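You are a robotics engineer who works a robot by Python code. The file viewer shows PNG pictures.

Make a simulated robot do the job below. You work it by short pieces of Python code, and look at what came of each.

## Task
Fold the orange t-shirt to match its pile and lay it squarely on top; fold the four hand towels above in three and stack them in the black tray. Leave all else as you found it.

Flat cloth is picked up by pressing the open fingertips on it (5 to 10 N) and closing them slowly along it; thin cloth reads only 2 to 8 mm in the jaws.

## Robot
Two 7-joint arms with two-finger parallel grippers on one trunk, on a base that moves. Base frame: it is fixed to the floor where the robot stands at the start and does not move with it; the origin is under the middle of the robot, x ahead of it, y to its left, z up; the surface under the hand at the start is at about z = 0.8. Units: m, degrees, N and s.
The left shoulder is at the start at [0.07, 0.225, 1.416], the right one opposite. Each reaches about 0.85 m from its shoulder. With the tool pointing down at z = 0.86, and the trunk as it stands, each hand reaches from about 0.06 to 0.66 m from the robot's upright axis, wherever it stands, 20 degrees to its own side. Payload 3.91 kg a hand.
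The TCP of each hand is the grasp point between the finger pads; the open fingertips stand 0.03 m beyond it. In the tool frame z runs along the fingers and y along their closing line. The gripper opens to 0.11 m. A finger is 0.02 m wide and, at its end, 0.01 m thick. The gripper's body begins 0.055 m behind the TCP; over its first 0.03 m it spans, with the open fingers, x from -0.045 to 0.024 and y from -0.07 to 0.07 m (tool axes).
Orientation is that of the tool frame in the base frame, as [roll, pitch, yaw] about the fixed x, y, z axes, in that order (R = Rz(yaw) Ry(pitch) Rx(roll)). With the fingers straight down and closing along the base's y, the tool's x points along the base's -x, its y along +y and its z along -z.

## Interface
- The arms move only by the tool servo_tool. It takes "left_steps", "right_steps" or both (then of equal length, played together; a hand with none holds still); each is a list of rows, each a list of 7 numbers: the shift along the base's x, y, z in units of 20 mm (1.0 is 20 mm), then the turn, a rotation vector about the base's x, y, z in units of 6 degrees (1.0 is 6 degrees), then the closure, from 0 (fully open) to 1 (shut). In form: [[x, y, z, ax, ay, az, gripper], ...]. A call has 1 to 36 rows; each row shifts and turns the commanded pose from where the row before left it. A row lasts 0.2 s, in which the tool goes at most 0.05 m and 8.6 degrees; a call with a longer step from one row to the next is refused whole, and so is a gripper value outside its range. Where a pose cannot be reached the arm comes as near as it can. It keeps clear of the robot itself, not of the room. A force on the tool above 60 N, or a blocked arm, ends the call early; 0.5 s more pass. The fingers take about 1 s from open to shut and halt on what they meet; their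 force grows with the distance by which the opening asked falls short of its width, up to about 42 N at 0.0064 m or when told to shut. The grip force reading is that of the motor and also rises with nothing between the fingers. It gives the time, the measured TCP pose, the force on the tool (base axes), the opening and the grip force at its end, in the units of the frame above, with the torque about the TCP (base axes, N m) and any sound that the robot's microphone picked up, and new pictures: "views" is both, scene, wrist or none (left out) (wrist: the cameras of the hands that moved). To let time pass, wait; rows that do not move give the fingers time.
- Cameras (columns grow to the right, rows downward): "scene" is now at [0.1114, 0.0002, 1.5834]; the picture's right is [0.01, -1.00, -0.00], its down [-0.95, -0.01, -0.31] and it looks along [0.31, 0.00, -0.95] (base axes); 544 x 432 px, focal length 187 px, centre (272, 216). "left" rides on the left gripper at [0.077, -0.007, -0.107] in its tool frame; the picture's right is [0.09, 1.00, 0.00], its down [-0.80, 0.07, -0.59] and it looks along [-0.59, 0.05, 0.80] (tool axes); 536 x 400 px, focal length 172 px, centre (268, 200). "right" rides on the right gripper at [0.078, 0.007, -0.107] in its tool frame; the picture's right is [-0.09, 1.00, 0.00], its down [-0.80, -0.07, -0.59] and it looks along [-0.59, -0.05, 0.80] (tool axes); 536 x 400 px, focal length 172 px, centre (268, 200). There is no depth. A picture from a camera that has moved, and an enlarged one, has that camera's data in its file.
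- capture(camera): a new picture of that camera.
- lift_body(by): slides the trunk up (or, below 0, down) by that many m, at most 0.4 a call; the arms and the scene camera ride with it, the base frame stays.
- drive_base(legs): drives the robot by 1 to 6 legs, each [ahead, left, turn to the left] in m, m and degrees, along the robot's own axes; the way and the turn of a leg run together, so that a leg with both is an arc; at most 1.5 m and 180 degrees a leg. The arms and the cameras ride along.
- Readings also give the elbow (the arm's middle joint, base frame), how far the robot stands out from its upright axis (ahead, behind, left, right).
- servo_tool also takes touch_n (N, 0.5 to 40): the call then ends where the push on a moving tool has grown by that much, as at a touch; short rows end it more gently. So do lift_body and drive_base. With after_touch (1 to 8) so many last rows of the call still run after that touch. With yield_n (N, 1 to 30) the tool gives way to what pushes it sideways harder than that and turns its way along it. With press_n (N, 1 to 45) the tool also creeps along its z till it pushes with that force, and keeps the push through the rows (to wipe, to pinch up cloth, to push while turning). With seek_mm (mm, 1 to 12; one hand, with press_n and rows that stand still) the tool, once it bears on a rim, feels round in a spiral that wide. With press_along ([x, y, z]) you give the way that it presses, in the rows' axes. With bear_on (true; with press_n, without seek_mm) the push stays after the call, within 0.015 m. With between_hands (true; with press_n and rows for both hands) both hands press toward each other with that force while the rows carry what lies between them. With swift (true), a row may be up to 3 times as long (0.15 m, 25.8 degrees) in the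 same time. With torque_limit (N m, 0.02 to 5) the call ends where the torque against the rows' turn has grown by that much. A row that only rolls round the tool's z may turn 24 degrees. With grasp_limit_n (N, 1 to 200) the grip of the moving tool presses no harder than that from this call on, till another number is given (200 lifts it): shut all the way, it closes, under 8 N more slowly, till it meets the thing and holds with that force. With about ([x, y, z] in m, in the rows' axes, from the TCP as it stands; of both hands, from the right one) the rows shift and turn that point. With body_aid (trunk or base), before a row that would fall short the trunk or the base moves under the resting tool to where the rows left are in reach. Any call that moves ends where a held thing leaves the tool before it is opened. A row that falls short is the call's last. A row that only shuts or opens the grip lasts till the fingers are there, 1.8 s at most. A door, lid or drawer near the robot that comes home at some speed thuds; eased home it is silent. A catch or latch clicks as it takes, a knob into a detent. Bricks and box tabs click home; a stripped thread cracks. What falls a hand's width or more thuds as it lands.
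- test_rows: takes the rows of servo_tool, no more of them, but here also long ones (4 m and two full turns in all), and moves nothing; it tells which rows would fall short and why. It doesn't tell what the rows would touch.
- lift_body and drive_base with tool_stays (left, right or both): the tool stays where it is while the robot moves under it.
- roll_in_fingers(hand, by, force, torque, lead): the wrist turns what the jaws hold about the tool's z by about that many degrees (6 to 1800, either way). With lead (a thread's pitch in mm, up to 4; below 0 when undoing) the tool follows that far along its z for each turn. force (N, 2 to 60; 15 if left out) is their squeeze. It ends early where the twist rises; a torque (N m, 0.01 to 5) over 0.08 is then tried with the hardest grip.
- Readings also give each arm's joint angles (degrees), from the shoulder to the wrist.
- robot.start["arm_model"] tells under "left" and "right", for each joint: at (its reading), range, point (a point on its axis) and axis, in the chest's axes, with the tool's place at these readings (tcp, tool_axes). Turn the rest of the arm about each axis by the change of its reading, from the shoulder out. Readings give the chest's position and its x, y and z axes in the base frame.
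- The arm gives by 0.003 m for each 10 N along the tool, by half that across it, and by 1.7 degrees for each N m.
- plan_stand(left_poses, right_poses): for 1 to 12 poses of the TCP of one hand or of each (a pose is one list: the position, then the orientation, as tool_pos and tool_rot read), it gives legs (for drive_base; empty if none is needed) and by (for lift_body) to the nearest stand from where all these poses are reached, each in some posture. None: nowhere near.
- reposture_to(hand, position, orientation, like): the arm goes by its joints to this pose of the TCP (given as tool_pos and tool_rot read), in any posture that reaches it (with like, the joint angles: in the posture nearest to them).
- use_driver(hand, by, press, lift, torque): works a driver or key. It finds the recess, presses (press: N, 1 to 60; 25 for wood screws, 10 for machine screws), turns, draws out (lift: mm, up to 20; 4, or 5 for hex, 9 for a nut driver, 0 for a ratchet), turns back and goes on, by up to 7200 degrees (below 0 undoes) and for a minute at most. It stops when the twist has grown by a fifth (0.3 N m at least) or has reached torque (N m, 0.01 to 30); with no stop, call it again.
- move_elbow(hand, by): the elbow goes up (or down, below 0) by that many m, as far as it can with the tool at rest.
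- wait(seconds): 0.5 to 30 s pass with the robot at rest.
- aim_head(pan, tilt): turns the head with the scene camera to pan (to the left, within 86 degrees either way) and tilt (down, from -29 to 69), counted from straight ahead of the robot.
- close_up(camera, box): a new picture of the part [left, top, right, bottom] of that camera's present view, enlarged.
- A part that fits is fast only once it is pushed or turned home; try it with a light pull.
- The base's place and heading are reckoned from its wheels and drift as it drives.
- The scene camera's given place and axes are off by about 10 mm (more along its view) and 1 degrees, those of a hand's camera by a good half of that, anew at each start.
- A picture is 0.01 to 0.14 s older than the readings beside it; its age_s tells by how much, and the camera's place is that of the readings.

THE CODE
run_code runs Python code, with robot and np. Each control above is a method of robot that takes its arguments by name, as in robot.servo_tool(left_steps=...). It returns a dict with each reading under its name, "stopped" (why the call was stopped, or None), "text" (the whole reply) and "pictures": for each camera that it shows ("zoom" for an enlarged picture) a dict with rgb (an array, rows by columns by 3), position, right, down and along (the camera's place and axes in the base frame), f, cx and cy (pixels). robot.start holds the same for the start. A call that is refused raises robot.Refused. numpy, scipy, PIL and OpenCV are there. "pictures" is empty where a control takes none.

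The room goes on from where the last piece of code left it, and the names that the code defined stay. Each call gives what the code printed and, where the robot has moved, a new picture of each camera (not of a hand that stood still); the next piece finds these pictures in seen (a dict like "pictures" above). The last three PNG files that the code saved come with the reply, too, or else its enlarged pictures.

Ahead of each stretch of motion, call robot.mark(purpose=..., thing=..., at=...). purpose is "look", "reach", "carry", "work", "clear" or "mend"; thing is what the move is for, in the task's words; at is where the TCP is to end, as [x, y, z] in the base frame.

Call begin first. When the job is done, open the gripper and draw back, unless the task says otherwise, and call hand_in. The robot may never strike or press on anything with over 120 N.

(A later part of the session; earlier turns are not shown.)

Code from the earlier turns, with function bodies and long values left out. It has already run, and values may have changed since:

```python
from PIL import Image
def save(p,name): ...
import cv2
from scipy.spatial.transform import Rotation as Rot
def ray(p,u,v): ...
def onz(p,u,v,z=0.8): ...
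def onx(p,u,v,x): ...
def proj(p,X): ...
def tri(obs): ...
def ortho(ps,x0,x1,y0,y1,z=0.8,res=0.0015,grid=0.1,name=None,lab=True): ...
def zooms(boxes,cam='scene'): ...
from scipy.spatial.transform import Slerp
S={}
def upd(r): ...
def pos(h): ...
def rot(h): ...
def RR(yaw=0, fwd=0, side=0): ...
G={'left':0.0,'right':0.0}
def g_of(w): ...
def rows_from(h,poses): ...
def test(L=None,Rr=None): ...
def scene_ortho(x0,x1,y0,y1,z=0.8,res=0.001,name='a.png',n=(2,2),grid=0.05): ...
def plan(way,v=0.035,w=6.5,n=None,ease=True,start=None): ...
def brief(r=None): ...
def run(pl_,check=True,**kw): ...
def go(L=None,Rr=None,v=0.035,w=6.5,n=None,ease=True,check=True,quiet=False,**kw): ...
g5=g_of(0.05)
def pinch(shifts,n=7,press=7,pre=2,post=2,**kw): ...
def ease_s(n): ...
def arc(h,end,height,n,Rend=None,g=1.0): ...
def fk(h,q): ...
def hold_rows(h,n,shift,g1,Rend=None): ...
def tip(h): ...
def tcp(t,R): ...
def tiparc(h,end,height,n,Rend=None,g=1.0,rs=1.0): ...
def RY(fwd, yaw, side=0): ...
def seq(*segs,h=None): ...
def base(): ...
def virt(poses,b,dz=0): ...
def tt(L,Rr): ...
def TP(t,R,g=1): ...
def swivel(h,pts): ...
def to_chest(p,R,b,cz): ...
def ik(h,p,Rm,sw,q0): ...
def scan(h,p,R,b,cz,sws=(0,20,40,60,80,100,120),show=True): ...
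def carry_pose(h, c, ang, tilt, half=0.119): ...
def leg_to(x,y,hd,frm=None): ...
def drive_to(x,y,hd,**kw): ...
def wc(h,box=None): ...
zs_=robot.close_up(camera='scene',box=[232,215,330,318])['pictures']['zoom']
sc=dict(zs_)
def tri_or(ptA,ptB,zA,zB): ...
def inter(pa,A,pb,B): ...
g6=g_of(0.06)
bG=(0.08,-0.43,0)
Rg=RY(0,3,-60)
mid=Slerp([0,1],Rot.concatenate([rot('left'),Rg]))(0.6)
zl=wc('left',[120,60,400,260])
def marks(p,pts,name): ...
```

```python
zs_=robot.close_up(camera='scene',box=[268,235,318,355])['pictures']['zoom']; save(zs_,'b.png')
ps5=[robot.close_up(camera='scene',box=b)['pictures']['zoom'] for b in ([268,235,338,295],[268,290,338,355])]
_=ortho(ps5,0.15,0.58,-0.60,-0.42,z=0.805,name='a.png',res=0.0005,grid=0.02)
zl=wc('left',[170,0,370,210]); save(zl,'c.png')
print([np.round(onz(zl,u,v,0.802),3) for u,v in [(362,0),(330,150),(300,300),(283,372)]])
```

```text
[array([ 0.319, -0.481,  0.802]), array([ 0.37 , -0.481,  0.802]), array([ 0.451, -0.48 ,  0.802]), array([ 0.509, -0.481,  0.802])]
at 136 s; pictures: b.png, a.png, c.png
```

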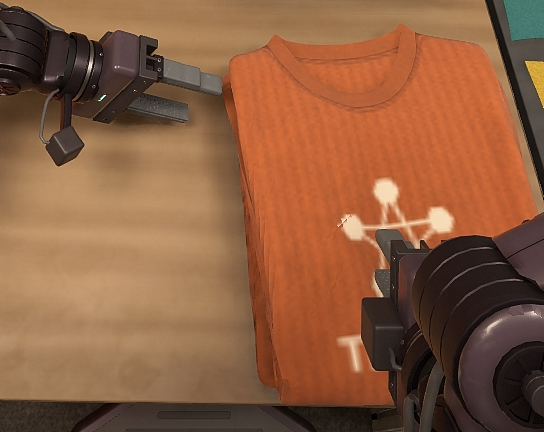

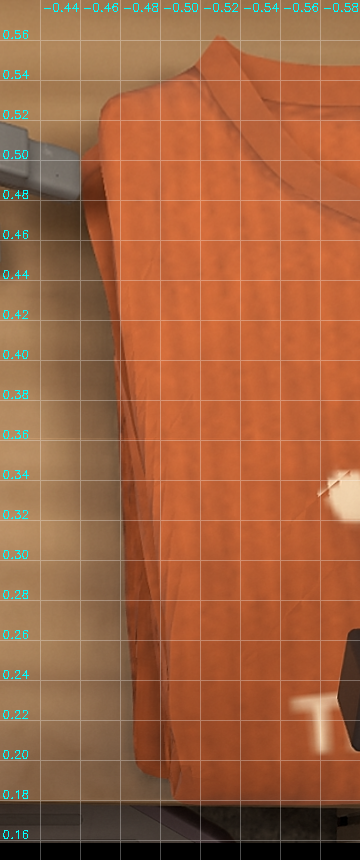

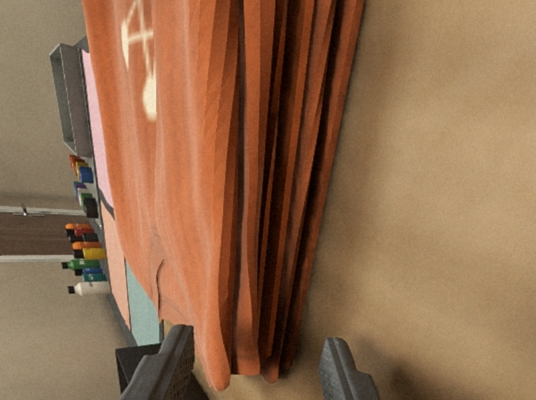

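```python
zg=robot.close_up(camera='scene',box=[215,55,335,160])['pictures']['zoom']; save(zg,'a.png')
zb=robot.close_up(camera='scene',box=[310,40,460,160])['pictures']['zoom']; save(zb,'b.png')
ps6,_=scene_ortho(0.5,1.0,-0.9,-0.2,name='c.png',res=0.001,n=(1,1),z=0.80)
def LR(t,pitch,hw=0.094,g=1,yc=None):
    x,y,z=t
    return TP([x,y+hw,z],RY(pitch,-90),g),TP([x,y-hw,z],RY(pitch,90),g)
def chainT(items):
    L=[];Rr=[]
    for t,pitch,b,dz in items:
        l,r_=LR(t,pitch); L+=virt([l],b,dz); Rr+=virt([r_],b,dz)
    return L,Rr
for xb,dz in ((0.0,0),(0.03,-0.04),(0.03,0)):
    b=(xb,-0.43,0); bf=(xb,-0.27,0); y=-0.43; yf=-0.27
    it=[([0.55,y,1.03],90,b,dz),([0.67,y,1.14],145,b,dz),([0.70,y,1.205],145,b,dz),([0.61,y,1.26],135,b,dz),([0.52,y,1.42],120,b,dz),([0.47,y,1.58],115,b,dz),([0.46,y,1.68],115,b,dz),
        ([0.56,yf,1.48],100,bf,dz),([0.63,yf,1.28],80,bf,dz),([0.50,yf,1.17],60,bf,dz),([0.36,yf,1.04],35,bf,dz),([0.24,yf,0.92],15,bf,dz),([0.35,yf,0.90],5,bf,dz),([0.44,yf,0.815],-10,bf,dz),([0.60,yf,0.85],-5,bf,dz),([0.60,yf,0.803],-5,bf,dz),([0.46,yf,0.9],20,bf,dz),([0.33,yf,0.82],35,bf,dz),([0.32,yf,0.81],15,bf,dz),([0.45,yf,1.02],30,bf,dz)]
    print(xb,dz,tt(*chainT(it)))
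```

```text
0.0 0 left hand would fall short: row 2, 3, 4, 5, 12 (row 2: joint 3, 6 at its end ; short by 0.082 m and 30.0 degrees; another posture of the arm reaches the last pose; )
right hand would fall short: row 2, 3, 4, 5, 12 (row 2: joint 3, 6 at its end ; short by 0.081 m and 29.0 degrees; another posture of the arm reaches the last pose; )
0.03 -0.04 left hand would fall short: row 2, 3, 4, 5, 11, 12, 13, 16 (row 2: joint 3, 6 at its end ; short by 0.105 m and 37.0 degrees; another posture of the arm reaches the last pose; )
right hand would fall short: row 2, 3, 4, 5, 11, 12, 13, 16 (row 2: joint 3, 6 at its end ; short by 0.105 m and 37.0 degrees; another posture of the arm reaches the last pose; )
0.03 0 left hand would fall short: row 2, 3, 4, 5, 6, 7, 11, 12, 13 (row 2: joint 3, 6 at its end ; short by 0.109 m and 38.0 degrees; another posture of the arm reaches the last pose; )
right hand would fall short: row 2, 3, 4, 5, 6, 7, 11, 12, 13 (row 2: joint 3, 6 at its end ; short by 0.109 m and 38.0 degrees; another posture of the arm reaches the last pose; )
at 136 s; pictures: scene, a.png, b.png, c.png
```

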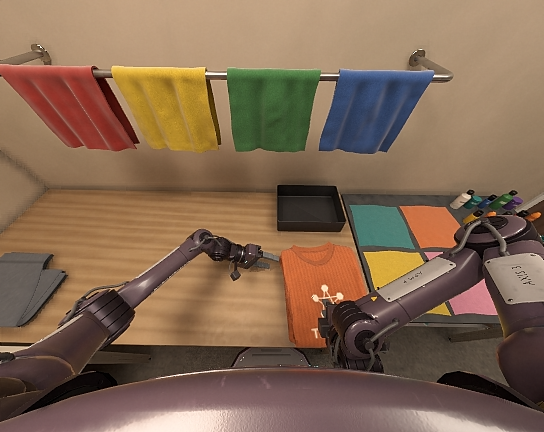

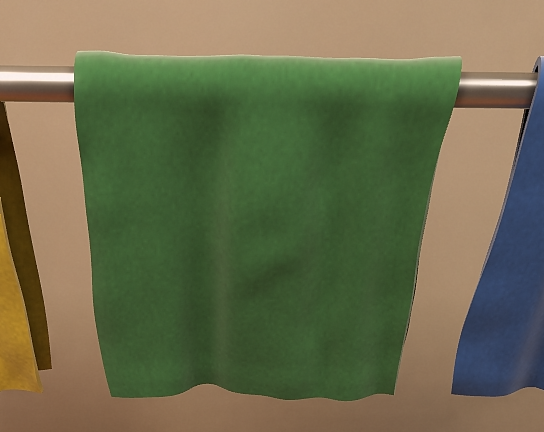

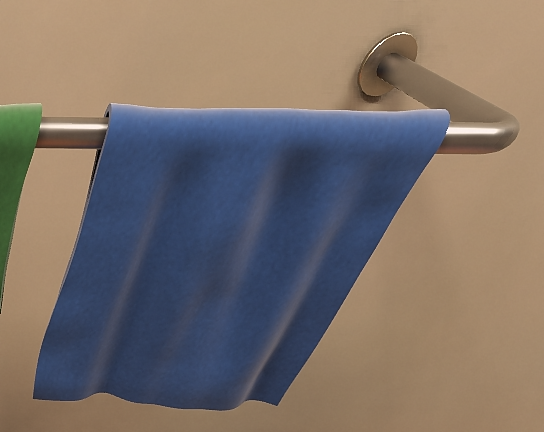

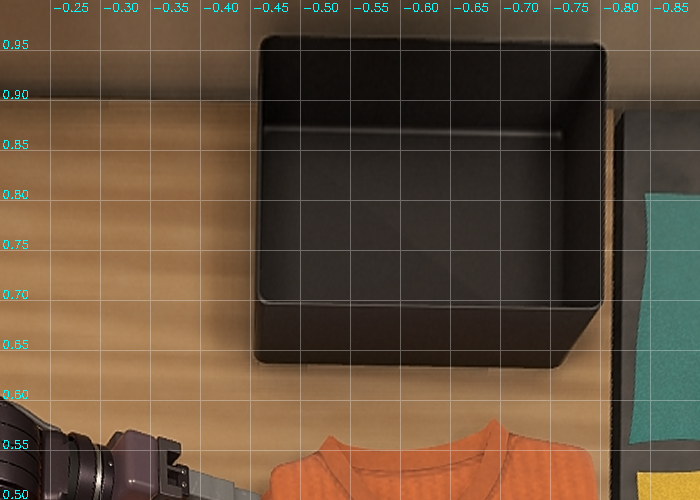

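```python
def W2T(wx,wz,pitch,y):
    return [wx+0.22*np.sin(np.radians(pitch)),y,wz-0.22*np.cos(np.radians(pitch))]
import re
def short(t): 
    return ' || '.join(re.sub(r'; (another|no clear|the last).*','',l).replace(' hand would fall short','') for l in t.split('\n'))
y=-0.43;yf=-0.27
for xb,dz,wx in ((0.0,0,0.555),(0.0,0,0.52),(0.0,-0.06,0.555),(0.0,-0.12,0.555),(-0.04,-0.06,0.55),(0.0,-0.2,0.555)):
    b=(xb,-0.43,0); bf=(xb,-0.27,0)
    it=[(W2T(wx-0.1,1.1,45,y),45,b,dz),(W2T(wx,1.03,65,y),65,b,dz),(W2T(wx,1.0,90,y),90,b,dz),(W2T(wx,0.99,120,y),120,b,dz),(W2T(0.555,0.98,145,y),145,b,dz),([0.70,y,1.205],145,b,dz),([0.61,y,1.26],135,b,dz),([0.52,y,1.42],120,b,dz),([0.47,y,1.58],115,b,dz),([0.46,y,1.68],115,b,dz),
        ([0.56,yf,1.48],100,bf,dz),([0.63,yf,1.28],80,bf,dz),([0.50,yf,1.17],60,bf,dz),([0.36,yf,1.04],35,bf,dz),([0.24,yf,0.92],15,bf,dz),([0.35,yf,0.90],5,bf,dz),([0.44,yf,0.815],-10,bf,dz),([0.60,yf,0.85],-5,bf,dz),([0.60,yf,0.803],-5,bf,dz),([0.46,yf,0.9],20,bf,dz),([0.33,yf,0.82],35,bf,dz),([0.32,yf,0.81],15,bf,dz),([0.45,yf,1.02],30,bf,dz)]
    print(xb,dz,wx,short(tt(*chainT(it))))
```

```text
0.0 0 0.555 left: row 5, 6, 7, 8, 9, 10, 11, 12, 13, 14, 15, 16, 17, 18, 19, 20, 21, 22, 23 (row 5: joint 3, 4 at its end ; short by 0.065 m and 23.0 degrees || right: row 5, 6, 7, 8, 9, 10, 11, 12, 13, 14, 15, 16, 17, 18, 19, 20, 21, 22, 23 (row 5: joint 3, 4 at its end ; short by 0.065 m and 23.0 degrees
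0.0 0 0.52 left: row 5, 6, 7, 8, 9, 10, 11, 12, 13, 14, 15, 16, 17, 18, 19, 20, 21, 22, 23 (row 5: joint 3, 4 at its end ; short by 0.035 m and 17.0 degrees || right: row 5, 6, 7, 8, 9, 10, 11, 12, 13, 14, 15, 16, 17, 18, 19, 20, 21, 22, 23 (row 5: joint 3, 4 at its end ; short by 0.035 m and 17.0 degrees
0.0 -0.06 0.555 left: row 9, 10, 11, 13, 14, 15, 16, 17, 18, 19, 20, 21, 22, 23 (row 9: the arm would meet the robot's body; short by 0.011 m and 0.0 degrees || right: row 5, 6, 7, 8, 9, 10, 11, 12, 13, 14, 15, 16, 17, 18, 19, 20, 21, 22, 23 (row 5: joint 3, 5 at its end ; short by 0.047 m and 15.0 degrees
0.0 -0.12 0.555 left: row 9, 10, 11, 13, 14, 15, 16, 17, 18, 19, 20, 21, 22, 23 (row 9: the arm would meet the other arm; short by 0.085 m and 2.0 degrees || right: row 5, 9, 10, 11, 13, 14, 15, 16, 17, 18, 19, 20, 21, 22, 23 (row 5: joint 3, 5 at its end ; short by 0.066 m and 22.0 degrees
-0.04 -0.06 0.55 left: row 5, 6, 7, 8, 9, 10, 11, 12, 13, 14, 15, 16, 17, 18, 19, 20, 21, 22, 23 (row 5: joint 3, 4 at its end ; short by 0.043 m and 15.0 degrees || right: row 5, 6, 7, 8, 9, 10, 11, 12, 13, 14, 15, 16, 17, 18, 19, 20, 21, 22, 23 (row 5: joint 3, 4 at its end ; short by 0.044 m and 16.0 degrees
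0.0 -0.2 0.555 left: row 13, 14, 15, 16, 17, 18, 23 (row 13: joint 6 at its end ; short by 0.006 m and 1.0 degrees || right: row 13, 14, 15, 16, 17, 18, 23 (row 13: joint 6 at its end ; short by 0.006 m and 1.0 degrees
at 136 s; pictures: scene
```

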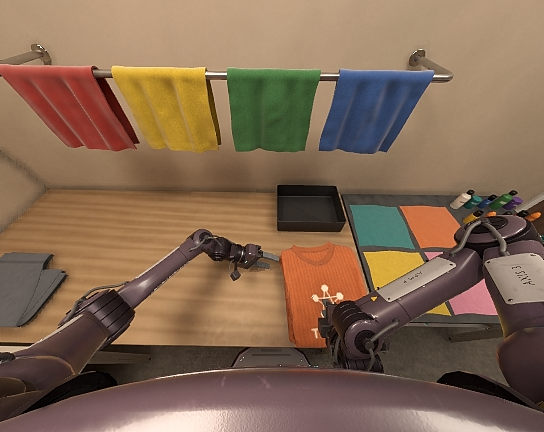

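```python
def RT(h,pitch,roll=0,yaw=0):
    s=1 if h=='left' else -1
    return Rot.from_euler('z',yaw,degrees=True)*Rot.from_euler('y',-pitch,degrees=True)*Rot.from_euler('x',-s*roll,degrees=True)*RR(-90*s)
print(RT('left',145,35).apply([0,0,1]),RT('right',145,35).apply([0,0,1]))
def chainR(items,hw=0.088):
    out={'left':[],'right':[]}
    for t,pitch,roll,b,dz in items:
        for h,s in (('left',1),('right',-1)):
            out[h]+=virt([TP([t[0],t[1]+s*hw,t[2]],RT(h,pitch,roll))],b,dz)
    return out['left'],out['right']
y=-0.43;yf=-0.27
for xb,dz in ((0.0,0),(0.04,0),(0.04,-0.06)):
  for ro in (20,30,40):
    b=(xb,-0.43,0); bf=(xb,-0.27,0)
    it=[([0.58,y,0.96],55,ro,b,dz),([0.68,y,1.03],95,ro,b,dz),([0.69,y,1.10],125,ro,b,dz),([0.68,y,1.15],145,ro,b,dz),([0.70,y,1.205],145,ro,b,dz),([0.61,y,1.26],135,ro,b,dz),([0.52,y,1.42],120,ro,b,dz),([0.47,y,1.58],110,ro,b,dz),([0.46,y,1.68],105,ro,b,dz),
        ([0.56,yf,1.48],90,ro,bf,dz),([0.63,yf,1.28],70,ro,bf,dz),([0.50,yf,1.17],50,ro,bf,dz),([0.36,yf,1.04],25,ro,bf,dz),([0.24,yf,0.92],5,ro,bf,dz),([0.35,yf,0.90],0,ro,bf,dz),([0.44,yf,0.815],-15,ro,bf,dz),([0.60,yf,0.85],-5,0,bf,dz),([0.60,yf,0.803],-5,0,bf,dz),([0.46,yf,0.9],15,0,bf,dz),([0.33,yf,0.82],30,0,bf,dz),([0.32,yf,0.81],15,0,bf,dz),([0.45,yf,1.02],30,0,bf,dz)]
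    print(xb,dz,ro,short(tt(*chainR(it))))
```

```text
[ 0.46984631 -0.57357644  0.67101007] [0.46984631 0.57357644 0.67101007]
0.0 0 20 left: row 17, 18 (row 17: joint 3 at its end ; short by 0.007 m and 1.0 degrees || right: row 1, 2, 3, 4, 5, 6, 7, 8, 9, 10, 11, 12, 13, 14, 15, 16, 17, 18, 19, 20, 21 (row 1: joint 3 at its end ; short by 0.249 m and 20.0 degrees
0.0 0 30 left: row 17, 18 (row 17: joint 3 at its end ; short by 0.006 m and 1.0 degrees || right: row 1, 2, 3, 4, 5, 6, 7, 8, 9, 10, 11, 12, 13, 14, 15, 16, 17, 18, 19, 20 (row 1: joint 3 at its end ; short by 0.262 m and 29.0 degrees
0.0 0 40 left: row 17, 18 (row 17: joint 3 at its end ; short by 0.005 m and 1.0 degrees || right: row 1, 2, 3, 4, 5, 6, 7, 8, 9, 10, 11, 12, 13, 14, 15, 16, 17, 18, 19, 20 (row 1: joint 3, 5 at its end ; short by 0.268 m and 37.0 degrees
0.04 0 20 left: row 8, 9, 10, 11, 13, 14 (row 8: joint 4, 5 at its end ; short by 0.158 m and 10.0 degrees || right: row 1, 2, 3, 4, 5, 6, 7, 8, 9, 10, 11, 12, 13, 14, 15, 16, 17, 18, 19, 20, 21, 22 (row 1: joint 3 at its end ; short by 0.208 m and 20.0 degrees
0.04 0 30 left: row 8, 9, 10, 13, 14 (row 8: joint 4 at its end ; short by 0.16 m and 10.0 degrees || right: row 1, 2, 3, 4, 5, 6, 7, 8, 9, 10, 11, 12, 13, 14, 15, 16, 17, 18, 19, 20, 21 (row 1: joint 3 at its end ; short by 0.219 m and 28.0 degrees
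0.04 0 40 right: row 1, 2, 3, 4, 5, 6, 7, 8, 9, 10, 11, 12, 13, 14, 15, 16, 17, 18, 19, 20 (row 1: joint 3, 5 at its end ; short by 0.231 m and 37.0 degrees
0.04 -0.06 20 left: row 7, 8, 9, 10, 12, 13, 14, 15 (row 7: joint 4 at its end ; short by 0.008 m and 1.0 degrees || right: row 1, 2, 3, 4, 5, 6, 7, 8, 9, 10, 11, 12, 13, 14, 15, 16, 17, 18, 19, 20, 21, 22 (row 1: joint 3 at its end ; short by 0.211 m and 20.0 degrees
0.04 -0.06 30 left: row 8, 9, 13, 14, 15 (row 8: joint 4 at its end ; short by 0.171 m and 10.0 degrees || right: row 1, 2, 3, 4, 5, 6, 7, 8, 9, 10, 11, 12, 13, 14, 15, 16, 17, 18, 19, 20, 21, 22 (row 1: joint 3, 5 at its end ; short by 0.226 m and 28.0 degrees
0.04 -0.06 40 left: row 13, 14, 15 (row 13: joint 4, 5 at its end ; short by 0.108 m and 14.0 degrees || right: row 1, 2, 3, 4, 5, 6, 7, 8, 9, 10, 11, 12, 13, 14, 15, 16, 17, 18, 19, 20 (row 1: joint 3 at its end ; short by 0.239 m and 37.0 degrees
at 136 s; pictures: scene
```

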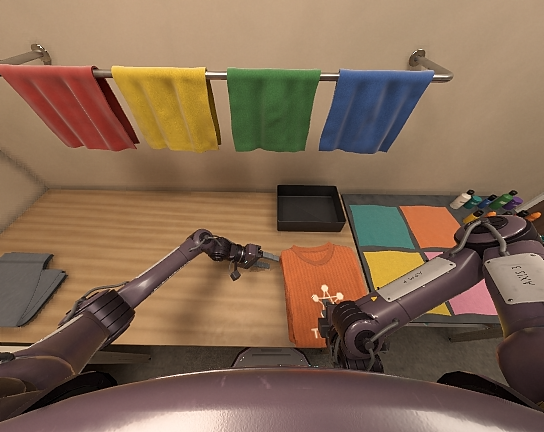

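```python
print(S['right_joint angles'],S['left_joint angles'])
b=(0.0025,-0.43,0); bf=(0.015,-0.27,0); dz=0; ro=32
it=[([0.58,y,0.97],55,ro,b,dz),([0.68,y,1.04],95,ro,b,dz),([0.69,y,1.10],125,ro,b,dz),([0.68,y,1.15],145,ro,b,dz),([0.70,y,1.205],145,ro,b,dz),([0.61,y,1.26],135,ro,b,dz),([0.52,y,1.42],120,ro,b,dz),([0.47,y,1.58],110,ro,b,dz),([0.46,y,1.68],105,ro,b,dz),
        ([0.56,yf,1.48],90,ro,bf,dz),([0.63,yf,1.28],70,ro,bf,dz),([0.50,yf,1.17],50,ro,bf,dz),([0.36,yf,1.04],25,ro,bf,dz),([0.24,yf,0.92],5,ro,bf,dz),([0.35,yf,0.90],0,ro,bf,dz),([0.44,yf,0.815],-15,ro,bf,dz),([0.59,yf,0.85],-5,0,bf,dz),([0.59,yf,0.803],-5,0,bf,dz),([0.46,yf,0.9],15,0,bf,dz),([0.33,yf,0.82],30,0,bf,dz),([0.32,yf,0.81],15,0,bf,dz),([0.45,yf,1.02],30,0,bf,dz)]
L,Rr=chainR(it)
for pre in ([([0.30,-0.57,0.93],10,15),([0.45,-0.54,0.93],20,30)],[([0.33,-0.58,0.93],20,30)],[([0.30,-0.57,0.93],0,0),([0.45,-0.54,0.93],10,30)],[([0.30,-0.54,0.93],25,35),([0.45,-0.53,0.93],35,35)]):
    Rp=[TP(t,RT('right',p_,r_)) for t,p_,r_ in pre]
    Lp=[TP([0.47,-0.40,0.89],rot('left'))]*len(pre)
    print(pre,short(tt(Lp+L,Rp+Rr)))
```

```text
[69.9, 36.6, -133.1, 135.6, -62.3, -89.4, 95.6] [27.5, 27.1, -49.2, 66.3, -56.5, 13.5, 97.5]
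[([0.3, -0.57, 0.93], 10, 15), ([0.45, -0.54, 0.93], 20, 30)] left: row 20 (row 20: joint 3 at its end ; short by 0.007 m and 0.0 degrees || right: row 1, 2, 3, 20 (row 1: joint 3 at its end ; short by 0.026 m and 27.0 degrees
[([0.33, -0.58, 0.93], 20, 30)] left: row 19 (row 19: joint 3 at its end ; short by 0.007 m and 0.0 degrees || right: row 1, 2, 3, 4, 5, 6, 7, 8, 9, 10, 11, 12, 13, 14, 15, 16, 17, 18, 19, 20, 21 (row 1: joint 3 at its end ; short by 0.049 m and 31.0 degrees
[([0.3, -0.57, 0.93], 0, 0), ([0.45, -0.54, 0.93], 10, 30)] left: row 20 (row 20: joint 3 at its end ; short by 0.007 m and 0.0 degrees || right: row 20 (row 20: joint 3 at its end ; short by 0.008 m and 0.0 degrees
[([0.3, -0.54, 0.93], 25, 35), ([0.45, -0.53, 0.93], 35, 35)] left: row 20 (row 20: joint 3 at its end ; short by 0.007 m and 0.0 degrees || right: row 1, 2, 3, 4, 5, 6, 7, 8, 9, 10, 11, 12, 13, 14, 15, 16, 17, 18, 19, 20, 21, 22 (row 1: joint 3, 5 at its end ; short by 0.035 m and 32.0 degrees
at 136 s; pictures: scene
```

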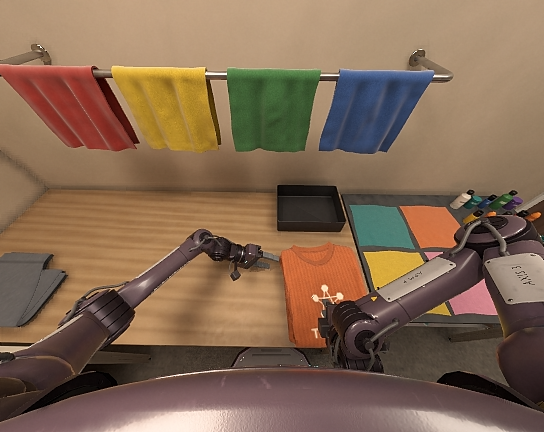

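```python
def scn(box=None):
    p=dict(robot.close_up(camera='scene',box=box)['pictures']['zoom'] if box else robot.capture(camera='scene')['pictures']['scene'])
    p['position']=np.array(p['position'])+base()[1].apply([0.007,0,0]); return p
mm=onx(zb,386,66,0.899); print(mm,onz(zb,505,135,mm[2]),onz(zg,40,83,mm[2]))
cl,cr=onx(zg,112,397,0.70),onx(zg,394,395,0.70); print(cl,cr)
yg=(cl[1]+cr[1])/2; hw=0.086; ro=32
robot.mark(purpose='reach',thing='green hand towel',at=[0.69,float(yg),1.18])
g35=g_of(0.036)
Lw=[TP([0.47,-0.40,0.885],rot('left'),g5),TP([0.52,-0.36,0.93],Slerp([0,1],Rot.concatenate([rot('left'),RT('left',55,ro)]))(0.55),g5),TP([0.58,yg+hw,0.98],RT('left',55,ro),g35),TP([0.655,yg+hw,1.05],RT('left',100,ro),g35),TP([0.665,yg+hw+0.015,1.125],RT('left',145,ro),g35)]
Rw=[TP([0.31,-0.57,0.93],RT('right',0,0),g35),TP([0.45,-0.54,0.935],RT('right',10,30),g35),TP([0.58,yg-hw,0.98],RT('right',55,ro),g35),TP([0.655,yg-hw,1.05],RT('right',100,ro),g35),TP([0.665,yg-hw-0.015,1.125],RT('right',145,ro),g35)]
r=go(Lw,Rw,v=0.04,w=7.5,views='both')
print(S['left_joint angles'],S['right_joint angles'])
ZL=wc('left',[150,60,400,250]); ZR=wc('right',[140,50,390,240]); save(ZL,'a.png'); save(ZR,'b.png')
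ZS=scn([215,110,335,205]); save(ZS,'c.png')
```

```text
[ 0.899      -0.88653179  1.3971921 ] [ 0.71720912 -0.88516896  1.3971921 ] [ 0.73487477 -0.28862802  1.3971921 ]
[ 0.7        -0.30794735  1.1937525 ] [ 0.7        -0.53872082  1.19577564]
Traceback (most recent call last):
  File "code61", line 12, in <module>
    r=go(Lw,Rw,v=0.04,w=7.5,views='both')
  File "code13", line 45, in go
    r=run(plan(way,v,w,n,ease),check=check,**kw)
  File "code13", line 32, in run
    if n>36: raise Exception('too many rows %d'%n)
             ^^^^^^^^^^^^^^^^^^^^^^^^^^^^^^^^^^^^^
Exception: too many rows 38
at 136 s; pictures: none, as the robot has not moved
```

```python
r=go(Lw,Rw,v=0.04,w=7.5,n=36,views='both')
print(S['left_joint angles'],S['right_joint angles'])
ZL=wc('left',[150,60,400,250]); ZR=wc('right',[140,50,390,240]); save(ZL,'a.png'); save(ZR,'b.png')
ZS=scn([215,110,335,205]); save(ZS,'c.png')
```

```text
left [ 0.6514 -0.3066  1.1043] [39.5, -25.8, 70.1] F [-3.7, -0.3, -2.7] w 0.0356 gf 0.2 elb [0.259, -0.181, 1.132]
right [ 0.6515 -0.5395  1.1038] [-39.5, -26.0, -70.4] F [1.4, 3.6, -0.8] w 0.037 gf 0.1 elb [0.271, -0.6521, 1.14]
t 144.1 base [0.0025, -0.4286, 0.0] chest [0.0082, -0.4296, 1.3655]
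  > left joints allow a turn about the tool's z of: [130.0, -320.0]
  > right joints allow a turn about the tool's z of: [320.0, -130.0]
  > stops so far: 1
[35.9, 7.3, -44.9, 30.4, 53.1, 74.5, -46.6] [38.8, 2.2, -44.2, 21.7, 60.9, 77.3, -40.1]
at 144 s; pictures: scene, right, left, a.png, b.png, c.png
```

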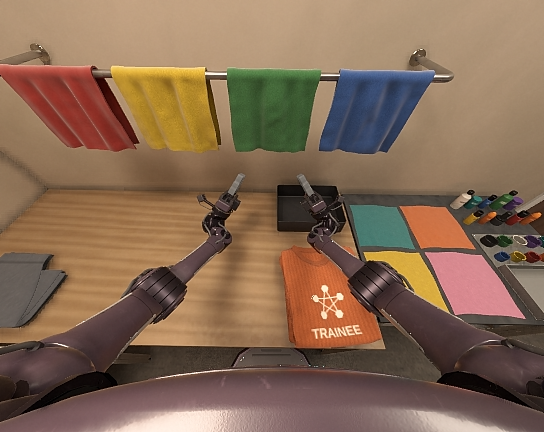

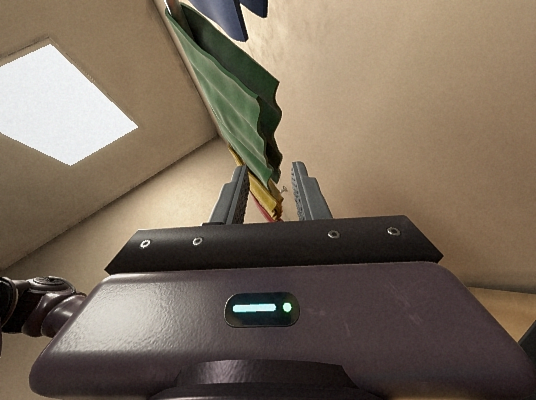

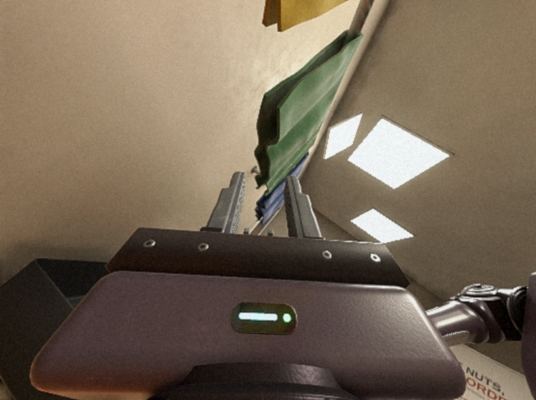

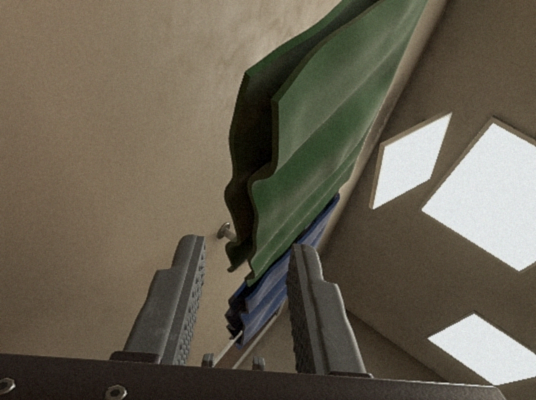

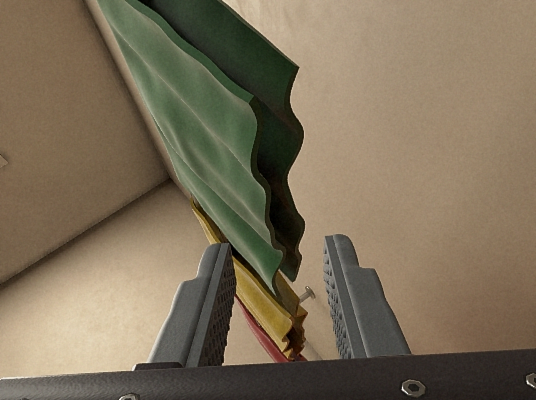

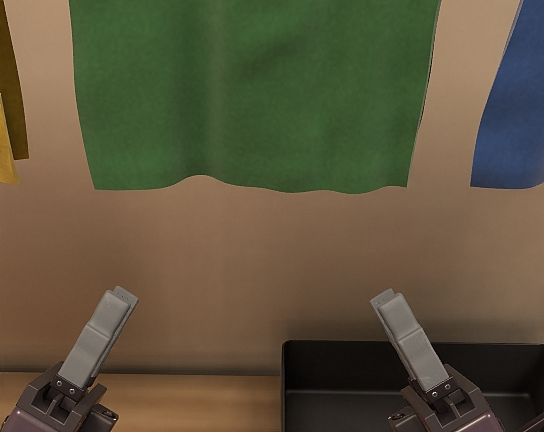

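```python
np.set_printoptions(precision=4,suppress=True)
FL=tri([(ZL,276,97),(ZR,275,297),(ZS,95,190)]); FR=tri([(ZL,248,283),(ZR,252,97),(ZS,407,187)])
print('FL',FL,tri([(ZL,276,97),(ZR,275,297)]),tri([(ZL,276,97),(ZS,95,190)]))
print('FR',FR,tri([(ZL,248,283),(ZR,252,97)]),tri([(ZR,252,97),(ZS,407,187)]))
print('RL',tri([(ZL,247,72),(ZR,292,282)]),'RR',tri([(ZL,229,270),(ZR,298,67)]))
zb_=(FL[2]+FR[2])/2
a=ortho([ZL],0.65,0.78,-0.42,-0.28,z=FL[2],res=0.0003,grid=0.01,name='a.png')
a=ortho([ZR],0.65,0.78,-0.57,-0.43,z=FR[2],res=0.0003,grid=0.01,name='b.png')
```

```text
FL [ 0.703  -0.3065  1.1969] [ 0.7031 -0.3041  1.1974] [ 0.7046 -0.3066  1.1964]
FR [ 0.705  -0.536   1.1973] [ 0.7053 -0.5331  1.1974] [ 0.7056 -0.5369  1.1954]
RL [ 0.726  -0.3048  1.2006] RR [ 0.7318 -0.5356  1.1965]
at 144 s; pictures: a.png, b.png
```

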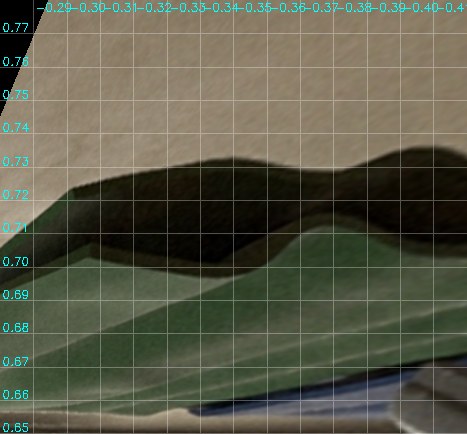

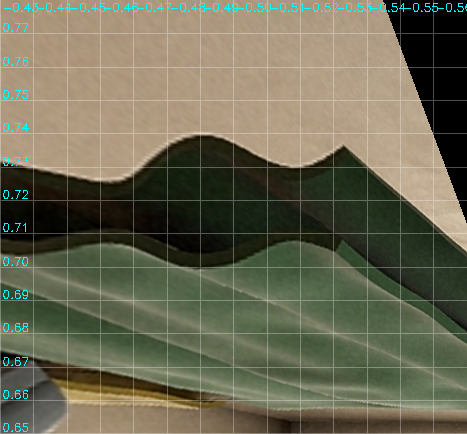

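```python
def enter(ent):
    """ent: hand->(gap centre x, corner y, hem z)"""
    W={}
    for h,s in (('left',1),('right',-1)):
        gx,cy,hz=ent[h]; R=RT(h,145,ro); d=R.apply([0,0,1])
        c=np.array([gx-0.019,cy-s*0.021,hz+0.015])
        W[h]=[TP(c+[-0.002,0,-0.035],R,g35),TP(c,R,g35),TP(c+0.024*d,R,g35)]
    return go(W['left'],W['right'],v=0.014,views='both')
r=enter({'left':(0.714,-0.3055,1.197),'right':(0.7195,-0.535,1.197)})
save(wc('left',[170,70,370,240]),'a.png'); save(wc('right',[170,60,370,230]),'b.png')
```

```text
left [ 0.6918 -0.3235  1.208 ] [39.6, -25.7, 70.5] F [-3.0, -0.9, -4.4] w 0.0356 gf 0.1 elb [0.285, -0.132, 1.167]
right [ 0.6974 -0.5177  1.2083] [-39.4, -25.3, -70.3] F [1.1, 1.8, -0.3] w 0.037 gf 0.2 elb [0.302, -0.695, 1.177]
t 147.7 base [0.0025, -0.4286, 0.0] chest [0.0087, -0.4296, 1.3657]
  > left joints allow a turn about the tool's z of: [160.0, -330.0]
  > right joints allow a turn about the tool's z of: [330.0, -150.0]
  > stops so far: 1
at 148 s; pictures: scene, right, left, a.png, b.png
```

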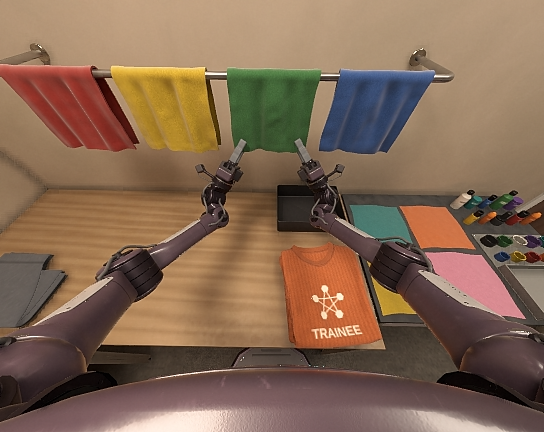

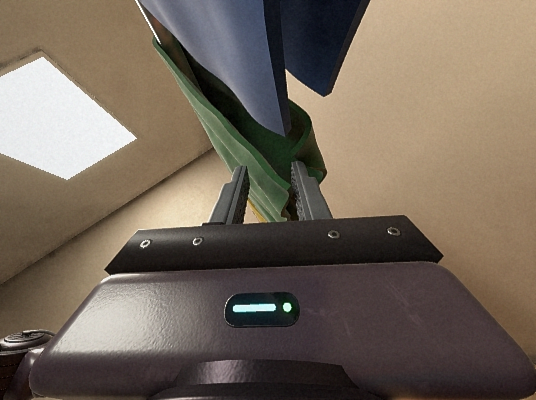

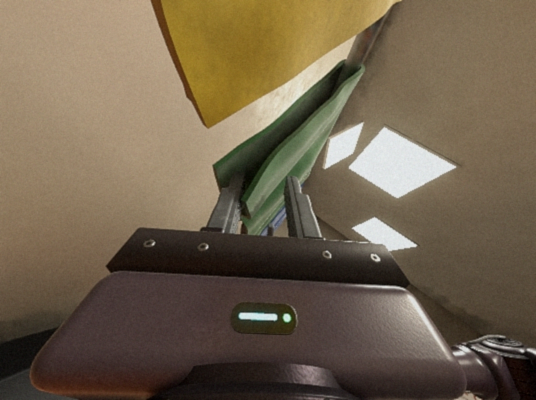

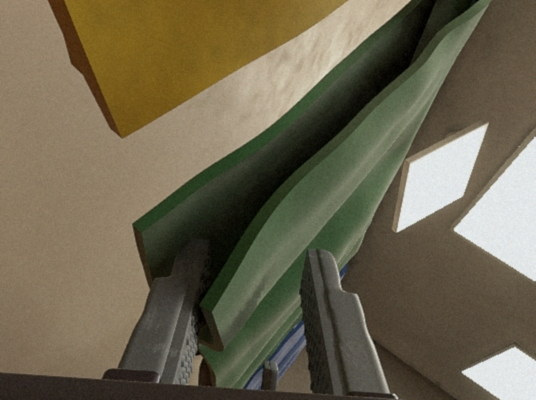

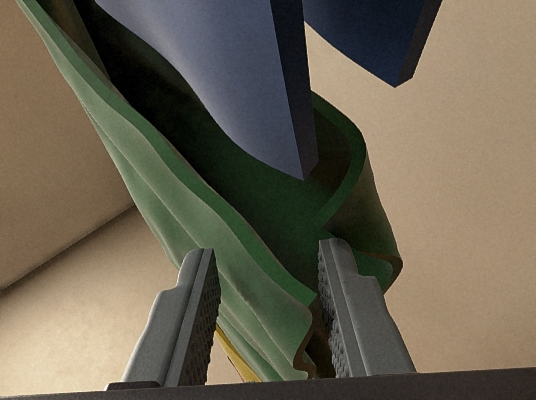

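```python
def grip(g,hs=('left','right'),**kw):
    r=upd(robot.servo_tool(**{h+'_steps':[[0,0,0,0,0,0,float(g)]] for h in hs},**kw))
    for h in hs: G[h]=g
    return r
r=grip(1.0,views='both'); brief(r)
save(wc('left',[170,70,370,240]),'a.png'); save(wc('right',[170,60,370,230]),'b.png')
print(tip('left'),tip('right'))
```

```text
left [ 0.6919 -0.3234  1.2083] [39.7, -25.7, 70.5] F [-3.5, -0.9, -4.1] w 0.003 gf 42.2 elb [0.285, -0.132, 1.167]
right [ 0.6972 -0.5175  1.2079] [-39.5, -25.2, -70.2] F [1.2, 1.9, 0.0] w 0.003 gf 42.4 elb [0.302, -0.696, 1.177]
t 148.8 base [0.0025, -0.4286, 0.0] chest [0.0086, -0.4296, 1.3657]
  > left joints allow a turn about the tool's z of: [160.0, -330.0]
  > right joints allow a turn about the tool's z of: [330.0, -150.0]
  > stops so far: 1
[ 0.7066 -0.3392  1.2291] [ 0.7118 -0.5018  1.2288]
at 149 s; pictures: scene, right, left, a.png, b.png
```

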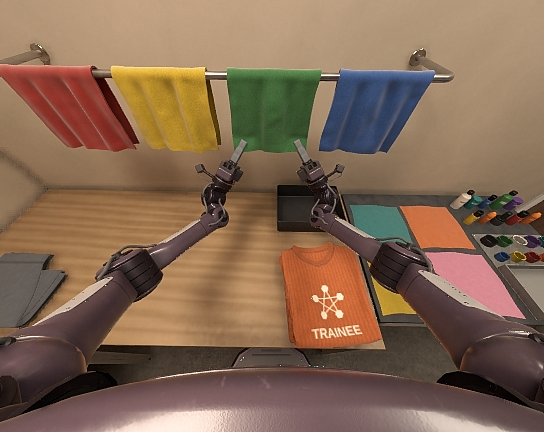

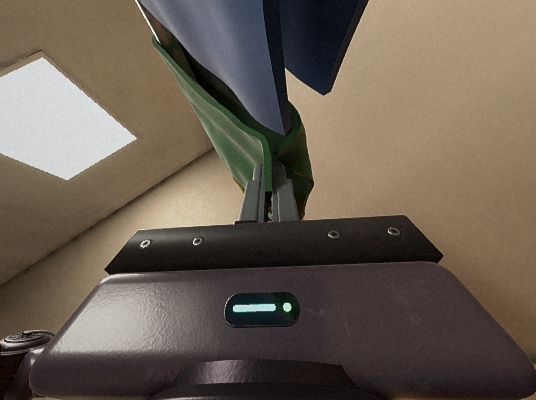

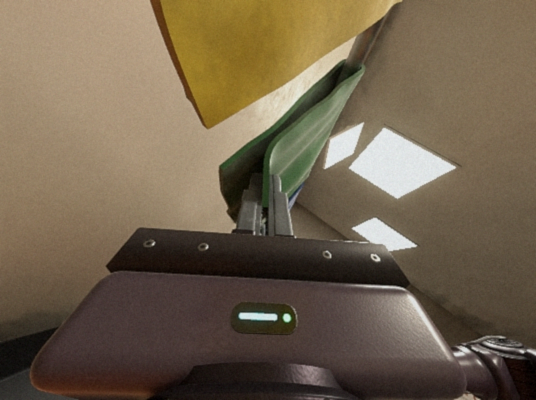

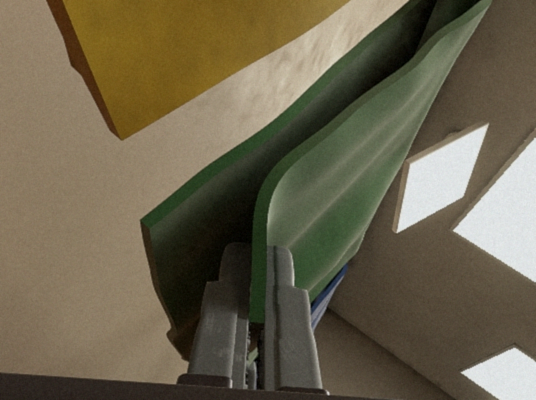

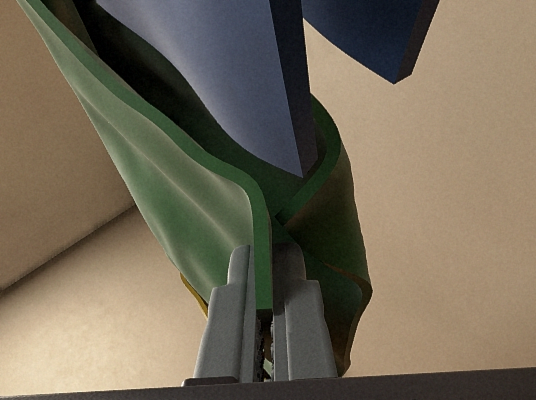

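```python
def both(items,hw_,g=1,yaw=0):
    out={'left':[],'right':[]}
    for t,pitch,roll in items:
        for h,s in (('left',1),('right',-1)):
            off=Rot.from_euler('z',yaw,degrees=True).apply([0,s*hw_,0])
            out[h].append(TP(np.asarray(t,float)+off,RT(h,pitch,roll,yaw),g))
    return out['left'],out['right']
hw=(tip('left')[1]-tip('right')[1])/2+0.001; yg=(tip('left')[1]+tip('right')[1])/2
robot.mark(purpose='carry',thing='green hand towel, off the rail to the table',at=[0.45,float(yg),1.68])
r=go(*both([([0.65,yg,1.24],140,ro),([0.57,yg,1.32],130,ro),([0.51,yg,1.45],118,ro),([0.47,yg,1.58],110,ro),([0.45,yg,1.69],105,ro)],hw),v=0.03,views='both')
print(S['left_joint angles'],S['right_joint angles'])
```

```text
left [ 0.4248 -0.3226  1.6828] [77.1, -7.9, 58.8] F [-4.5, 1.0, -2.7] w 0.003 gf 41.8 elb [0.228, 0.04, 1.444]
right [ 0.4256 -0.5187  1.6832] [-77.4, -8.1, -58.5] F [1.2, 1.3, 0.4] w 0.003 gf 41.8 elb [0.216, -0.899, 1.466]
t 154.9 base [0.0025, -0.4286, 0.0] chest [0.0056, -0.4297, 1.3663]
  > left joints allow a turn about the tool's z of: [210.0, -150.0]
  > right joints allow a turn about the tool's z of: [140.0, -210.0]
  > stops so far: 1
[111.5, 57.1, -40.7, 123.6, -59.7, -19.3, 32.0] [120.8, 57.4, -52.0, 123.3, -55.8, -19.4, 35.2]
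at 155 s; pictures: scene, right, left
```

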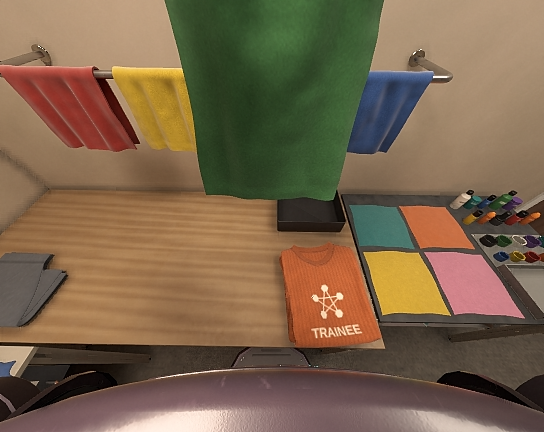

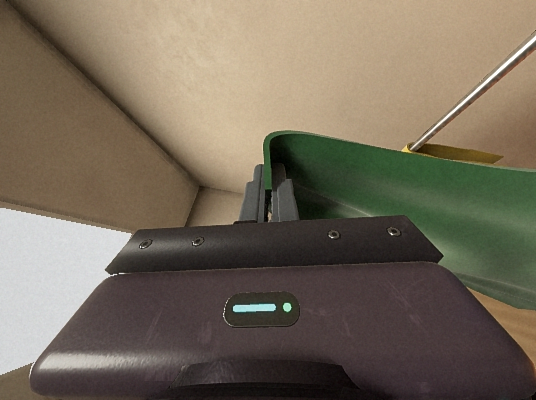

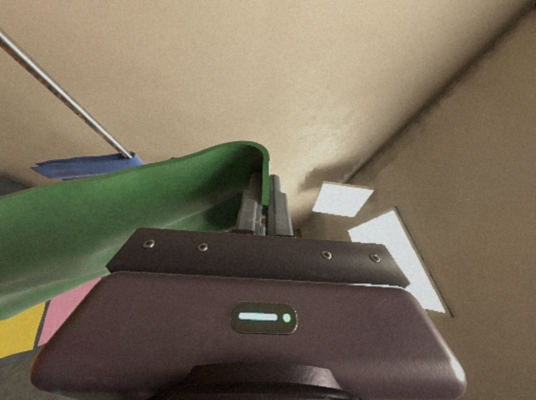

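```python
r=drive_to(0.035,-0.27,0)
def lay(yf):
    it=[([0.57,yf,1.48],88,ro),([0.62,yf,1.28],70,ro),([0.612,yf,1.205],62,ro),([0.53,yf,1.165],55,ro),([0.42,yf,1.09],40,ro),([0.32,yf,1.0],20,ro),([0.255,yf,0.92],3,ro)]
    L,Rr=both(it,hw)
    return plan({'left':L,'right':Rr},v=0.031)
yf=-0.27
pp=lay(yf); print(len(pp['left']))
r=run(pp,views='both'); brief(r)
ps6,raw6=scene_ortho(0.15,0.75,-0.55,-0.0,name='c.png',res=0.0008,n=(1,2),z=0.804)
```

```text
33
left hand would fall short: row 26 (row 26: joint 4, 5 at its end (1 is at the shoulder); short by 0.011 m and 2.0 degrees; another posture of the arm reaches the last pose; with body_aid the robot looks for a place from which the rows are in reach)
Traceback (most recent call last):
  File "code67", line 9, in <module>
    r=run(pp,views='both'); brief(r)
  File "code13", line 37, in run
    if bad: print(t['text']); raise Exception('would fall short')
                              ^^^^^^^^^^^^^^^^^^^^^^^^^^^^^^^^^^^
Exception: would fall short
at 160 s; pictures: scene, right, left
```

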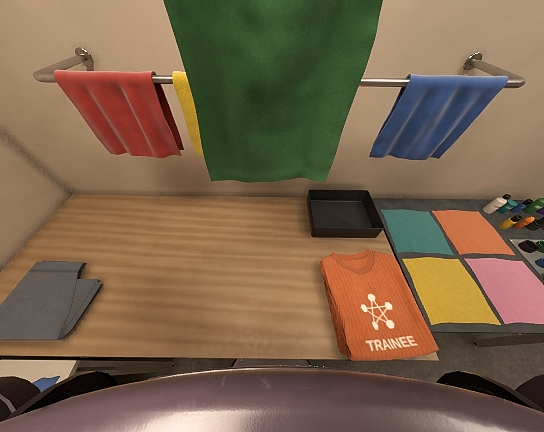

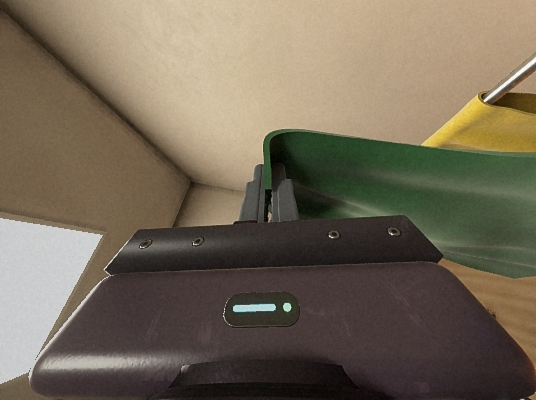

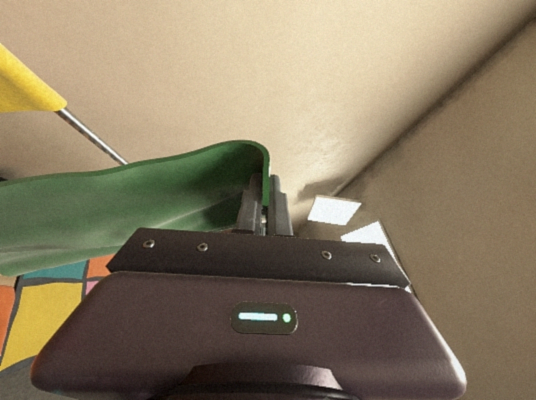

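```python
def lay(yf,dx=0):
    it=[([0.57+dx,yf,1.48],88,ro),([0.62+dx,yf,1.28],68,ro),([0.612+dx,yf,1.205],58,ro),([0.53+dx,yf,1.16],46,ro),([0.42+dx,yf,1.075],29,ro),([0.32+dx,yf,0.985],13,ro),([0.255+dx,yf,0.92],2,ro)]
    L,Rr=both(it,hw)
    return plan({'left':L,'right':Rr},v=0.031)
pp=lay(yf); print(len(pp['left']))
r=run(pp,views='both'); brief(r)
ps6,raw6=scene_ortho(0.15,0.75,-0.55,-0.0,name='c.png',res=0.0008,n=(1,2),z=0.804)
```

```text
32
left [ 0.2548 -0.1748  0.9457] [177.6, 32.1, 88.7] F [0.2, -0.3, 1.5] w 0.003 gf 41.9 elb [0.179, 0.231, 1.27]
right [ 0.2541 -0.3706  0.9448] [-177.6, 32.0, -88.9] F [-0.6, 1.0, -1.1] w 0.0029 gf 42.5 elb [0.184, -0.771, 1.284]
t 169.8 base [0.0392, -0.2702, -0.3] chest [0.0373, -0.2681, 1.3671]
  > left joints allow a turn about the tool's z of: [210.0, -140.0]
  > right joints allow a turn about the tool's z of: [140.0, -210.0]
  > stops so far: 1
at 170 s; pictures: scene, right, left, c.png
```

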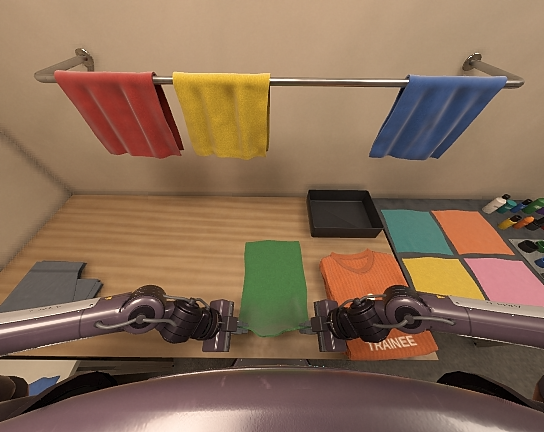

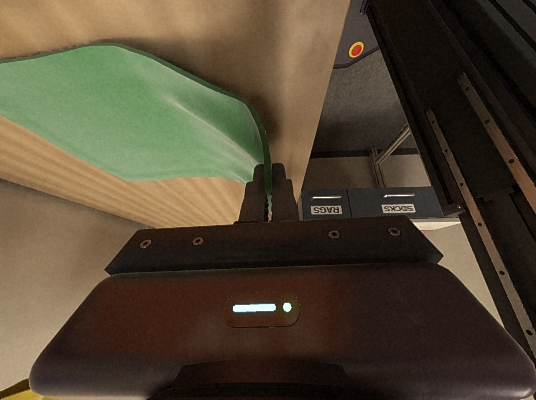

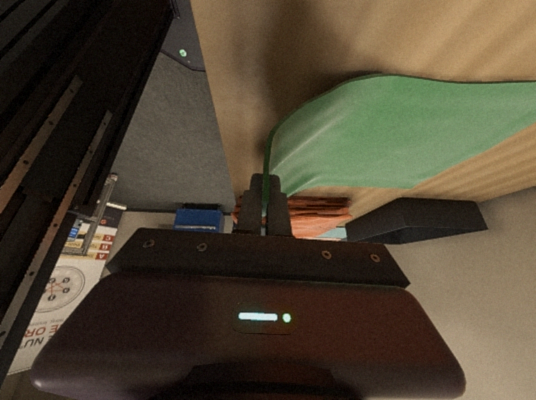

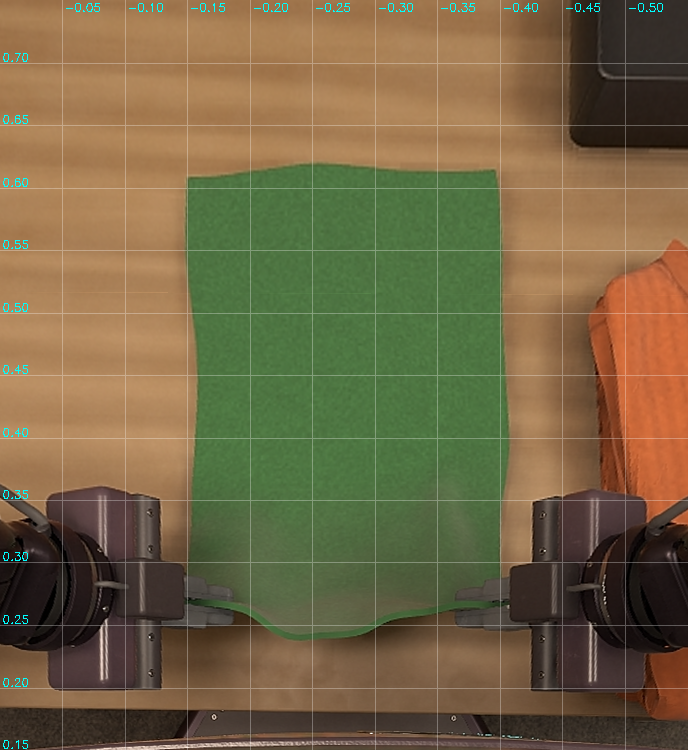

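```python
def ony(p,u,v,y):
    d=ray(p,u,v); o=np.array(p['position']); return o+d*(y-o[1])/d[1]
zl=wc('left',[230,50,430,250]); zr=wc('right',[80,30,320,240]); save(zl,'a.png'); save(zr,'b.png')
pl_=wc('left'); pr_=wc('right')
for p,pts,yy in ((pl_,[(265,212),(266,172),(268,140),(280,118),(305,100),(335,86),(375,74),(420,75),(500,80)],-0.153),(pr_,[(270,197),(270,165),(266,135),(250,105),(215,84),(170,66),(140,50),(110,43),(60,50),(0,60)],-0.398)):
    Q=np.array([ony(p,u,v,yy) for u,v in pts]); print(Q[:,[0,2]].T)
    print('len',np.linalg.norm(np.diff(Q,axis=0),axis=1).sum()+0.62-Q[-1,0])
print(tip('left'),tip('right'))
```

```text
[[0.255  0.2552 0.2563 0.266  0.2884 0.3184 0.3624 0.4116 0.5034]
 [0.9579 0.9283 0.9    0.8768 0.854  0.8328 0.8104 0.8058 0.8024]]
len 0.45896208504417135
[[0.2515 0.2512 0.2535 0.2648 0.2931 0.3356 0.3705 0.4064 0.459  0.5226]
 [0.9617 0.9409 0.9179 0.8899 0.8644 0.8365 0.8085 0.7914 0.794  0.8001]]
len 0.46155094267116203
[ 0.2557 -0.1908  0.9203] [ 0.2551 -0.3547  0.9194]
at 170 s; pictures: a.png, b.png
```

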